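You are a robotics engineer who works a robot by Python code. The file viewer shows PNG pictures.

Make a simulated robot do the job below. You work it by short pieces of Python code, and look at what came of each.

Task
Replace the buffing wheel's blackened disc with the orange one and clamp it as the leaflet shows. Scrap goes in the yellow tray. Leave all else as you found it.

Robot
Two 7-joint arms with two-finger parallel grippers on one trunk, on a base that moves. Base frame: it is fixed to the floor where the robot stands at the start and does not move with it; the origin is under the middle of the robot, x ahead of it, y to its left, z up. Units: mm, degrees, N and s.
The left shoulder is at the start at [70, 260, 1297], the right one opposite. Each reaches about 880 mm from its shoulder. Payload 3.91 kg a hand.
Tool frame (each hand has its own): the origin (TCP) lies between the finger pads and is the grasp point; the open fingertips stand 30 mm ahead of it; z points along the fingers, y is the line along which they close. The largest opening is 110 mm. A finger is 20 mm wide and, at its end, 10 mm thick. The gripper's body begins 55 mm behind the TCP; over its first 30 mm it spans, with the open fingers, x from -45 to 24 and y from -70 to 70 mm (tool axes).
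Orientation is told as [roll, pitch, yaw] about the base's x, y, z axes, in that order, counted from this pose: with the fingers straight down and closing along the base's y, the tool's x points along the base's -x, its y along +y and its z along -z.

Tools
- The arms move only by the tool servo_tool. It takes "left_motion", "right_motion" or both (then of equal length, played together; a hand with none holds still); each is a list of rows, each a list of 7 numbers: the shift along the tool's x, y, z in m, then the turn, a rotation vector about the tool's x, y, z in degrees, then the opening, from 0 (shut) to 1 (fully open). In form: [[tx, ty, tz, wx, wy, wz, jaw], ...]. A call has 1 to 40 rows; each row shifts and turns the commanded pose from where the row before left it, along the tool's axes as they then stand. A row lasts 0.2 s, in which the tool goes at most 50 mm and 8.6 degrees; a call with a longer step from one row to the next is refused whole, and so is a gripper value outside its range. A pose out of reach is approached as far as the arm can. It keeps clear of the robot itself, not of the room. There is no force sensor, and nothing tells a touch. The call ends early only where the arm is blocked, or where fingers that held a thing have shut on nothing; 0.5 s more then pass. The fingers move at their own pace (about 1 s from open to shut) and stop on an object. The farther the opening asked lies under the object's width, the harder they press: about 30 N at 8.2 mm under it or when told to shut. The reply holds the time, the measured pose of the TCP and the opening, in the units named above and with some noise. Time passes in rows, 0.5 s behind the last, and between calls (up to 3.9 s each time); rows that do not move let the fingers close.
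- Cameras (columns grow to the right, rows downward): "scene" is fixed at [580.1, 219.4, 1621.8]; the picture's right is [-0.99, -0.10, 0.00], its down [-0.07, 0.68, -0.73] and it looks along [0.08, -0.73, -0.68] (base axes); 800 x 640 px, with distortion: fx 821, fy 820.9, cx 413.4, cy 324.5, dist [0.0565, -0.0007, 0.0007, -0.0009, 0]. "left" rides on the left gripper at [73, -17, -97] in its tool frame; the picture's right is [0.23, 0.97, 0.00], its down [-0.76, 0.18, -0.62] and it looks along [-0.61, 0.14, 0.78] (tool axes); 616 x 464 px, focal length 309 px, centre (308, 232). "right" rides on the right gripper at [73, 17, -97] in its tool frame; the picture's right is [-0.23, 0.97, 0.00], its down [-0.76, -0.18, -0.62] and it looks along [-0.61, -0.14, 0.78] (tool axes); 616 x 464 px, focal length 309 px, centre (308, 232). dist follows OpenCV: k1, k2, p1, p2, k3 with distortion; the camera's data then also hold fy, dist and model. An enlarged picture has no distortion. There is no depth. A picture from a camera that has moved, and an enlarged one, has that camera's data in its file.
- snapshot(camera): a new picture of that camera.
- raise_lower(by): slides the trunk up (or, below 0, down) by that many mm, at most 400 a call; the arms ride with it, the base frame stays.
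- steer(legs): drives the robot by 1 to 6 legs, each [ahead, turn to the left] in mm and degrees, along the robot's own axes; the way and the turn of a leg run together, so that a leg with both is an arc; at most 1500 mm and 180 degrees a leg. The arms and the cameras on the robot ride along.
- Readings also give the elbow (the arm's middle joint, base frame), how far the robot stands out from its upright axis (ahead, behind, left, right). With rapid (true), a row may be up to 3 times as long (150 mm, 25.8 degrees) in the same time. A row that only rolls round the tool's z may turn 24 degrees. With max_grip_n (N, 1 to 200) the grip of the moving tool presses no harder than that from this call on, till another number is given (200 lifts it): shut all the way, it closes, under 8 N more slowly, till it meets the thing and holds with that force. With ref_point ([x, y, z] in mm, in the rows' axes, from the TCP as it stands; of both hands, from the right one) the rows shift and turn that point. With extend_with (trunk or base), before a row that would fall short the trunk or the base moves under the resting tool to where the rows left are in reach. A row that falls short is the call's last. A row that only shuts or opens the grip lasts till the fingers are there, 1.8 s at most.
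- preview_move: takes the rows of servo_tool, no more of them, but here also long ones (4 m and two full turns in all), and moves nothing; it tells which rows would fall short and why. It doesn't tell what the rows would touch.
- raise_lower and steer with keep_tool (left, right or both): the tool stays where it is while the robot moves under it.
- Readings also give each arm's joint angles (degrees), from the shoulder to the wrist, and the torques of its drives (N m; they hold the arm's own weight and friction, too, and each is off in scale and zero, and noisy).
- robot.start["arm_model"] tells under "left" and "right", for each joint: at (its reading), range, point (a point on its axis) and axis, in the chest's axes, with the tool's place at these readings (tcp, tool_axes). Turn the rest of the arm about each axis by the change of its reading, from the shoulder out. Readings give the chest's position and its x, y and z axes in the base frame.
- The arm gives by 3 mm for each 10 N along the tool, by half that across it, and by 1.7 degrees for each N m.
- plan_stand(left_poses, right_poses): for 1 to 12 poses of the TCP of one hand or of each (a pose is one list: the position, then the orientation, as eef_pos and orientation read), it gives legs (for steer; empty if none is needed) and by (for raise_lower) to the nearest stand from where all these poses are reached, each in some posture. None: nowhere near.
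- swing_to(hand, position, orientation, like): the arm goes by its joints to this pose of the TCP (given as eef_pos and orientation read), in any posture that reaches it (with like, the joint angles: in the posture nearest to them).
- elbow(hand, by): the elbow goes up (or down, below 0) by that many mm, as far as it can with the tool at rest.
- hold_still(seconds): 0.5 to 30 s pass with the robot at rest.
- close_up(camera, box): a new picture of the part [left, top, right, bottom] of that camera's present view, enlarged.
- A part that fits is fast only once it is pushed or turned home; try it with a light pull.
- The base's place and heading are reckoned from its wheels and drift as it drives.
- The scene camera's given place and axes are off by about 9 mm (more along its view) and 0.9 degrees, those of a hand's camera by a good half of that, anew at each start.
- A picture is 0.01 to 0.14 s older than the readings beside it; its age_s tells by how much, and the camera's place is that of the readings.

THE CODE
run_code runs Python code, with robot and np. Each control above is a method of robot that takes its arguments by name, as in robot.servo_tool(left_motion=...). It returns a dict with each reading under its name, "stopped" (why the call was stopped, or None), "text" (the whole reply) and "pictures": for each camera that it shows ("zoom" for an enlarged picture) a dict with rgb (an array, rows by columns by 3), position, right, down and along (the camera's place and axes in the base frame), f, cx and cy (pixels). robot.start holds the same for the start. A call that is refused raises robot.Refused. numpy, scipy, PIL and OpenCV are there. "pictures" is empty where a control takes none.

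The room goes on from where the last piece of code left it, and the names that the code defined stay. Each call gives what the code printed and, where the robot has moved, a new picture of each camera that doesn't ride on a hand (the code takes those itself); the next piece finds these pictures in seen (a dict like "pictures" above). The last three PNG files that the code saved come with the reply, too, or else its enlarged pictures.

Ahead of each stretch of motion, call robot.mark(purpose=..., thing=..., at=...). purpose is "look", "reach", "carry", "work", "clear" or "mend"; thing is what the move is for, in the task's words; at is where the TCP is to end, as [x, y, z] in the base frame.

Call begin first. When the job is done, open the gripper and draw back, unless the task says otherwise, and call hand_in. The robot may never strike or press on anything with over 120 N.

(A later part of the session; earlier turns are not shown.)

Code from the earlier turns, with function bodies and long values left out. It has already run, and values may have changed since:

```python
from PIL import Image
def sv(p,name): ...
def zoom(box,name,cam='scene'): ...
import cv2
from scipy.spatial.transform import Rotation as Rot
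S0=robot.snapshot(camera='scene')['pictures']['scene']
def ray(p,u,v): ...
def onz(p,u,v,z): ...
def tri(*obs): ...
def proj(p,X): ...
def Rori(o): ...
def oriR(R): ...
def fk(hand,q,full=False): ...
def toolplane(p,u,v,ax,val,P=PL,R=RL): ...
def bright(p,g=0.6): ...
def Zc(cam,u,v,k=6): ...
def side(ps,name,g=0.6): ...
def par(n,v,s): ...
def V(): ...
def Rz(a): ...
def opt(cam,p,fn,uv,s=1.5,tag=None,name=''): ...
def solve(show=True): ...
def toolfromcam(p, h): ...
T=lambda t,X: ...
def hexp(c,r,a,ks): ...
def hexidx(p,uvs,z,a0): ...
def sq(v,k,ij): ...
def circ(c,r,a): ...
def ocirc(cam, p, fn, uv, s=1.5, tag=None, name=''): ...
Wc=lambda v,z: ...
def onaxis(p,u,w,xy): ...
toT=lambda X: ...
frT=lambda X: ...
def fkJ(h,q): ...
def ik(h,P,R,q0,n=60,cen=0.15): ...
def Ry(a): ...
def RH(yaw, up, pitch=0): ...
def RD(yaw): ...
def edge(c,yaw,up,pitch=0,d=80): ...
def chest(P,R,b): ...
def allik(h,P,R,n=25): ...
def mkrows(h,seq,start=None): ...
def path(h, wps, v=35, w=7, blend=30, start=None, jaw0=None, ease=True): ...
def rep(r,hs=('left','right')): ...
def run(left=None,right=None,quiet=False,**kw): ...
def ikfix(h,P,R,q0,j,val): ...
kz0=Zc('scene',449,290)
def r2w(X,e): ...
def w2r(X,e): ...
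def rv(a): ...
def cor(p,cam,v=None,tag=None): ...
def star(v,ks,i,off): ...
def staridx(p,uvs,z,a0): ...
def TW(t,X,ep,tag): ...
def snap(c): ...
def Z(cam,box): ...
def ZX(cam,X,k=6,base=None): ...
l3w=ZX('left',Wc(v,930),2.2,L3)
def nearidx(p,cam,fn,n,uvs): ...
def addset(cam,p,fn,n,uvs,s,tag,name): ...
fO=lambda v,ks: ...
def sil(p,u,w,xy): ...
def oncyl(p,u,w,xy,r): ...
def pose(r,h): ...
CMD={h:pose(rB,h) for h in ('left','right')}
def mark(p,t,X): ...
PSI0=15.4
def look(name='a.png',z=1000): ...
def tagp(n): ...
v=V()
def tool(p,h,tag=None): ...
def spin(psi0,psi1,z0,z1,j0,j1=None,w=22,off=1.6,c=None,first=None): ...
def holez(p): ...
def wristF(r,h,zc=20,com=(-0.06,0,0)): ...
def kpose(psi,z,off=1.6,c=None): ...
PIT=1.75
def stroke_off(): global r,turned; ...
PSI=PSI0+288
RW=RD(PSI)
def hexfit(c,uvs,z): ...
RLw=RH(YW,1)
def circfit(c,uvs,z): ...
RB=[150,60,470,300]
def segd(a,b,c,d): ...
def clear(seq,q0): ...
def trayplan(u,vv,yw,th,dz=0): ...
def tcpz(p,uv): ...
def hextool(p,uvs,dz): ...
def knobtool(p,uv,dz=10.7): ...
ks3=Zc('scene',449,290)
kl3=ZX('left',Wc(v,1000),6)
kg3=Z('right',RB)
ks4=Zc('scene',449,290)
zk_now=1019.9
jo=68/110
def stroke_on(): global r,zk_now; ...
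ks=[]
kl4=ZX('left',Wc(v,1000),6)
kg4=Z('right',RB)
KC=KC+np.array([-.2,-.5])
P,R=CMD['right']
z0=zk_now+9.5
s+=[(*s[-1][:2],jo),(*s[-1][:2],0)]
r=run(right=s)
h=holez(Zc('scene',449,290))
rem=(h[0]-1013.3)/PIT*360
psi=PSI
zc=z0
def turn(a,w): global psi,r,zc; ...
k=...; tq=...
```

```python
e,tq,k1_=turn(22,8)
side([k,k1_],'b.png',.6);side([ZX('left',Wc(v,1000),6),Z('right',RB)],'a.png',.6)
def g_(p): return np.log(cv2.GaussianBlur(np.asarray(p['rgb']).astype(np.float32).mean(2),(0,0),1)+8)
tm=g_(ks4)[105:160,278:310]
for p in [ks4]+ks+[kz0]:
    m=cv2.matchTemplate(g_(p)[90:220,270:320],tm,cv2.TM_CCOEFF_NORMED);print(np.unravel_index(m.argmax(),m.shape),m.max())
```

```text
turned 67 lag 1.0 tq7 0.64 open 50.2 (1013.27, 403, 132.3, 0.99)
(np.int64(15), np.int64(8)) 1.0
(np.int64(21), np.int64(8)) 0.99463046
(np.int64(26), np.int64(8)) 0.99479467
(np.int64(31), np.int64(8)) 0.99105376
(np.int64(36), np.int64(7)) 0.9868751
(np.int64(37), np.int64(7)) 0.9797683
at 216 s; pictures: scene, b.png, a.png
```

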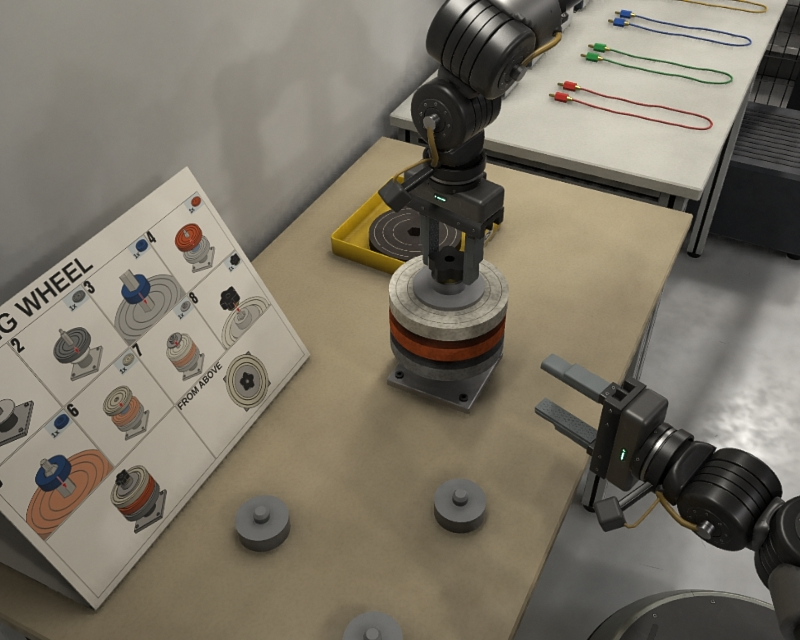

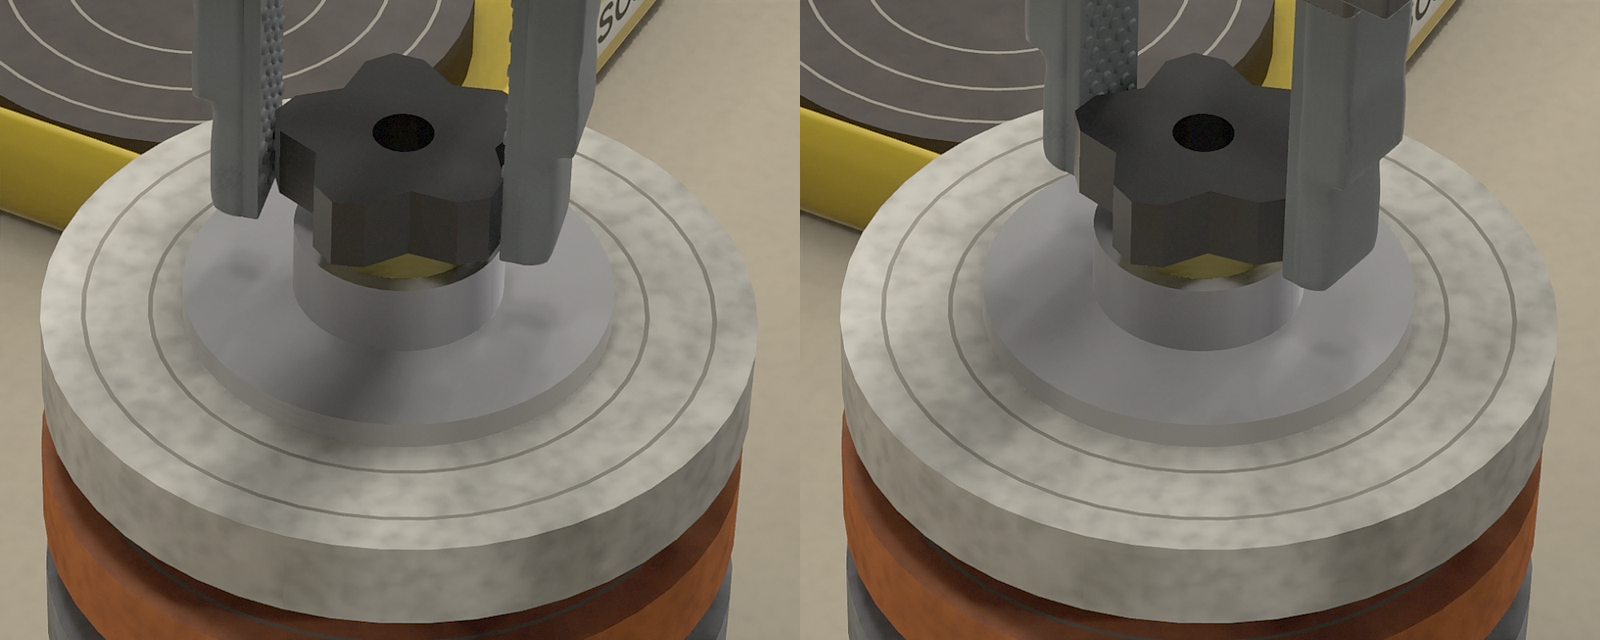

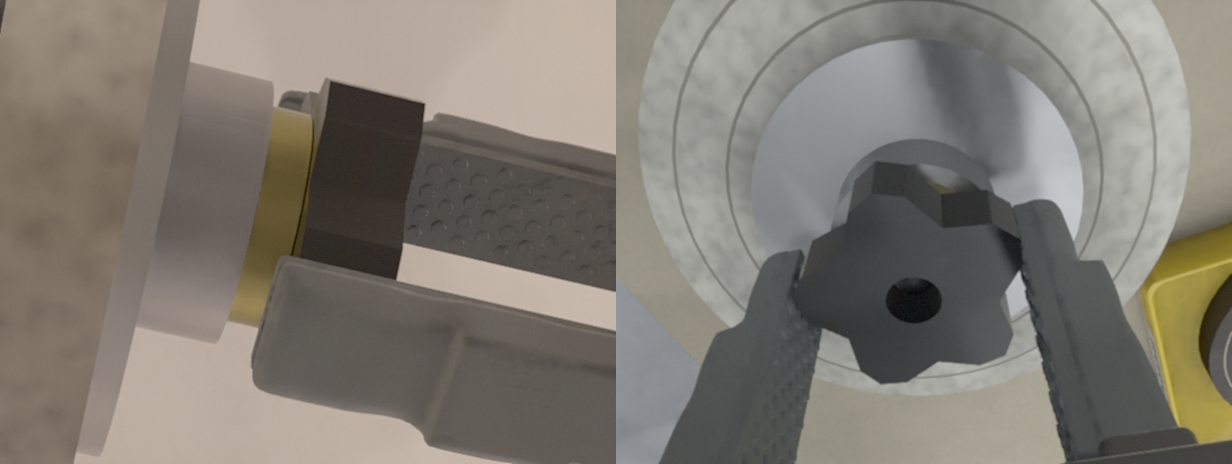

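```python
P,R=CMD['right'];Pe=frT([640,-480,1110])
mark('clear','star knob of the buffing wheel',Pe)
r=run(right=[(P,R,74/110)],quiet=True)
r=run(right=path('right',[(P+[0,0,65],R,90,28),(Pe,R,110)],v=36,blend=25),left=path('left',[(CMD['left'][0]-25*RLw[:,2],RLw,110)],v=8))
Sf=snap('scene');kf=Zc('scene',449,290);print(holez(kf),holez(kz0))
Lf=snap('left');lw=ZX('left',Wc(v,935),2.0,Lf)
Image.fromarray(np.hstack([np.rot90(bright(lw,.7)),np.rot90(bright(l3w,.7))])).save('a.png')
side([Z('scene',[300,160,580,420])],'b.png',.8)
df=np.abs(cv2.GaussianBlur(np.asarray(Sf['rgb']).astype(np.float32),(0,0),1)-cv2.GaussianBlur(np.asarray(S0['rgb']).astype(np.float32),(0,0),1)).max(2)
Image.fromarray(np.clip(df*4,0,255).astype(np.uint8)).save('c.png')
```

```text
t 219.6 stopped None base [90.9, -392.3, -25.6] chest [91.6, -393.4, 1296.3]
  left [ 458.46 -390.44  968.8 ] err [ 0.3  -0.66  0.8 ] [ 0.18  0.24 -0.31] open 110.2 
    q [-20.9, 28.8, -61.6, 132.3, 51.9, -0.5, -99.6] tq [-2.18, 1.86, 0.18, 7.44, -0.21, 1.38, 0.09]
  right [ 430.78 -673.59 1111.3 ] err [-0.59  0.14  1.3 ] [-0.14 -0.03 -0.11] open 110.1 
    q [114.2, 18.5, -104.7, 125.5, -71.3, 14.7, -64.7] tq [18.92, 0.16, 5.39, -1.63, -0.09, 0.02, -0.01]
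(1013.26, 403, 132.3, 0.99) (1013.38, 403, 131.8, 0.99)
at 220 s; pictures: scene, a.png, b.png, c.png
```

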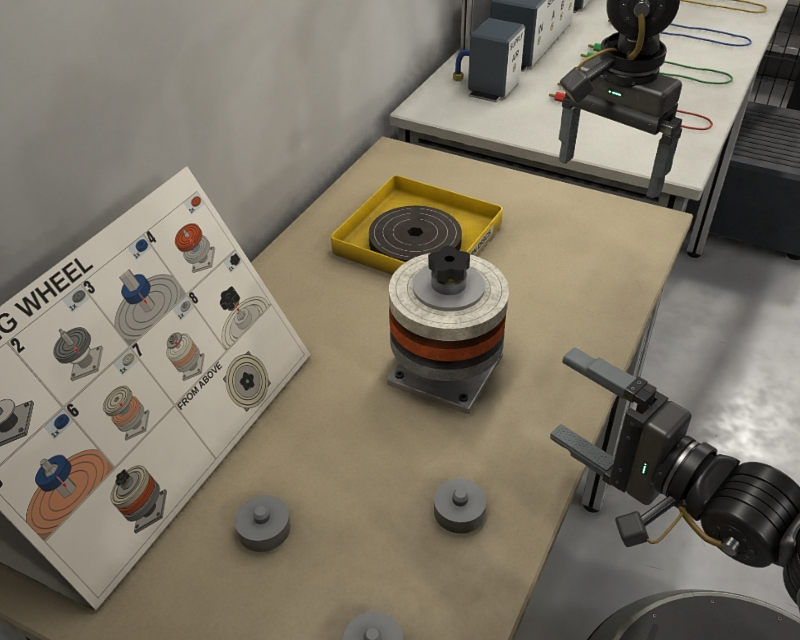

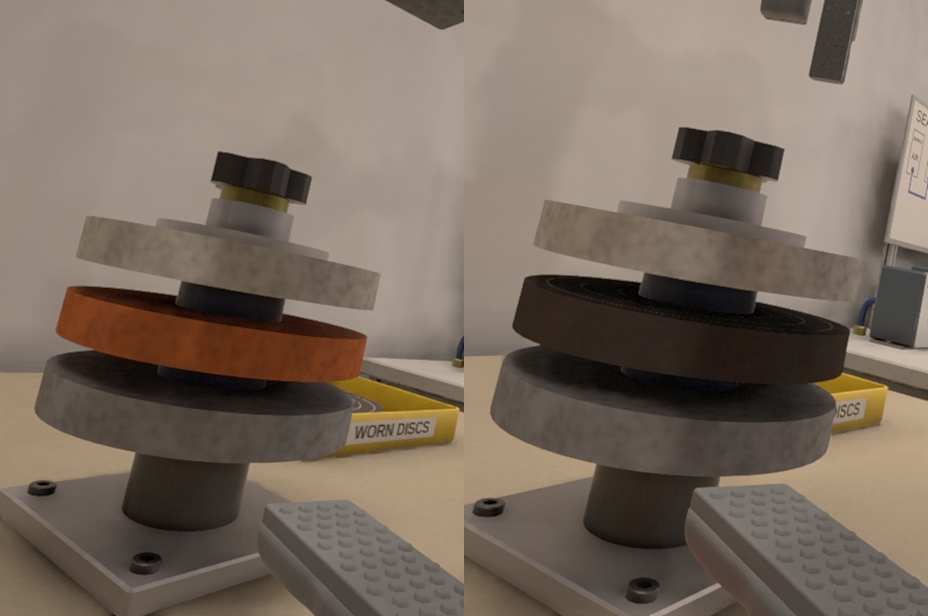

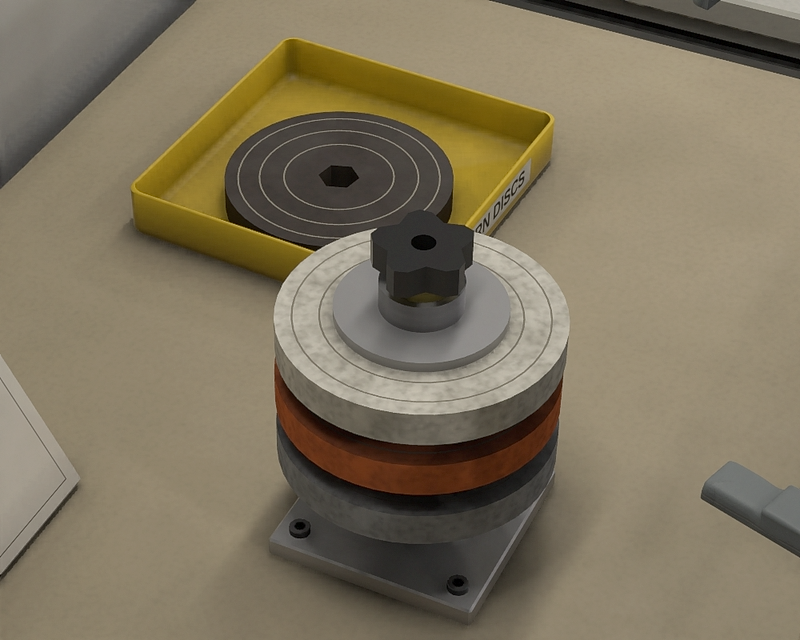

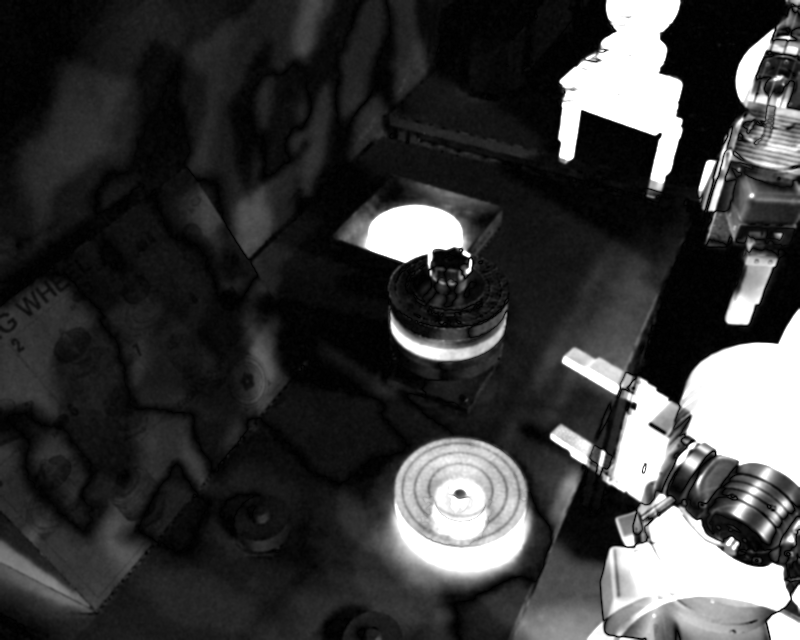

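Request:
hand_in()

```text
Handed in.
```

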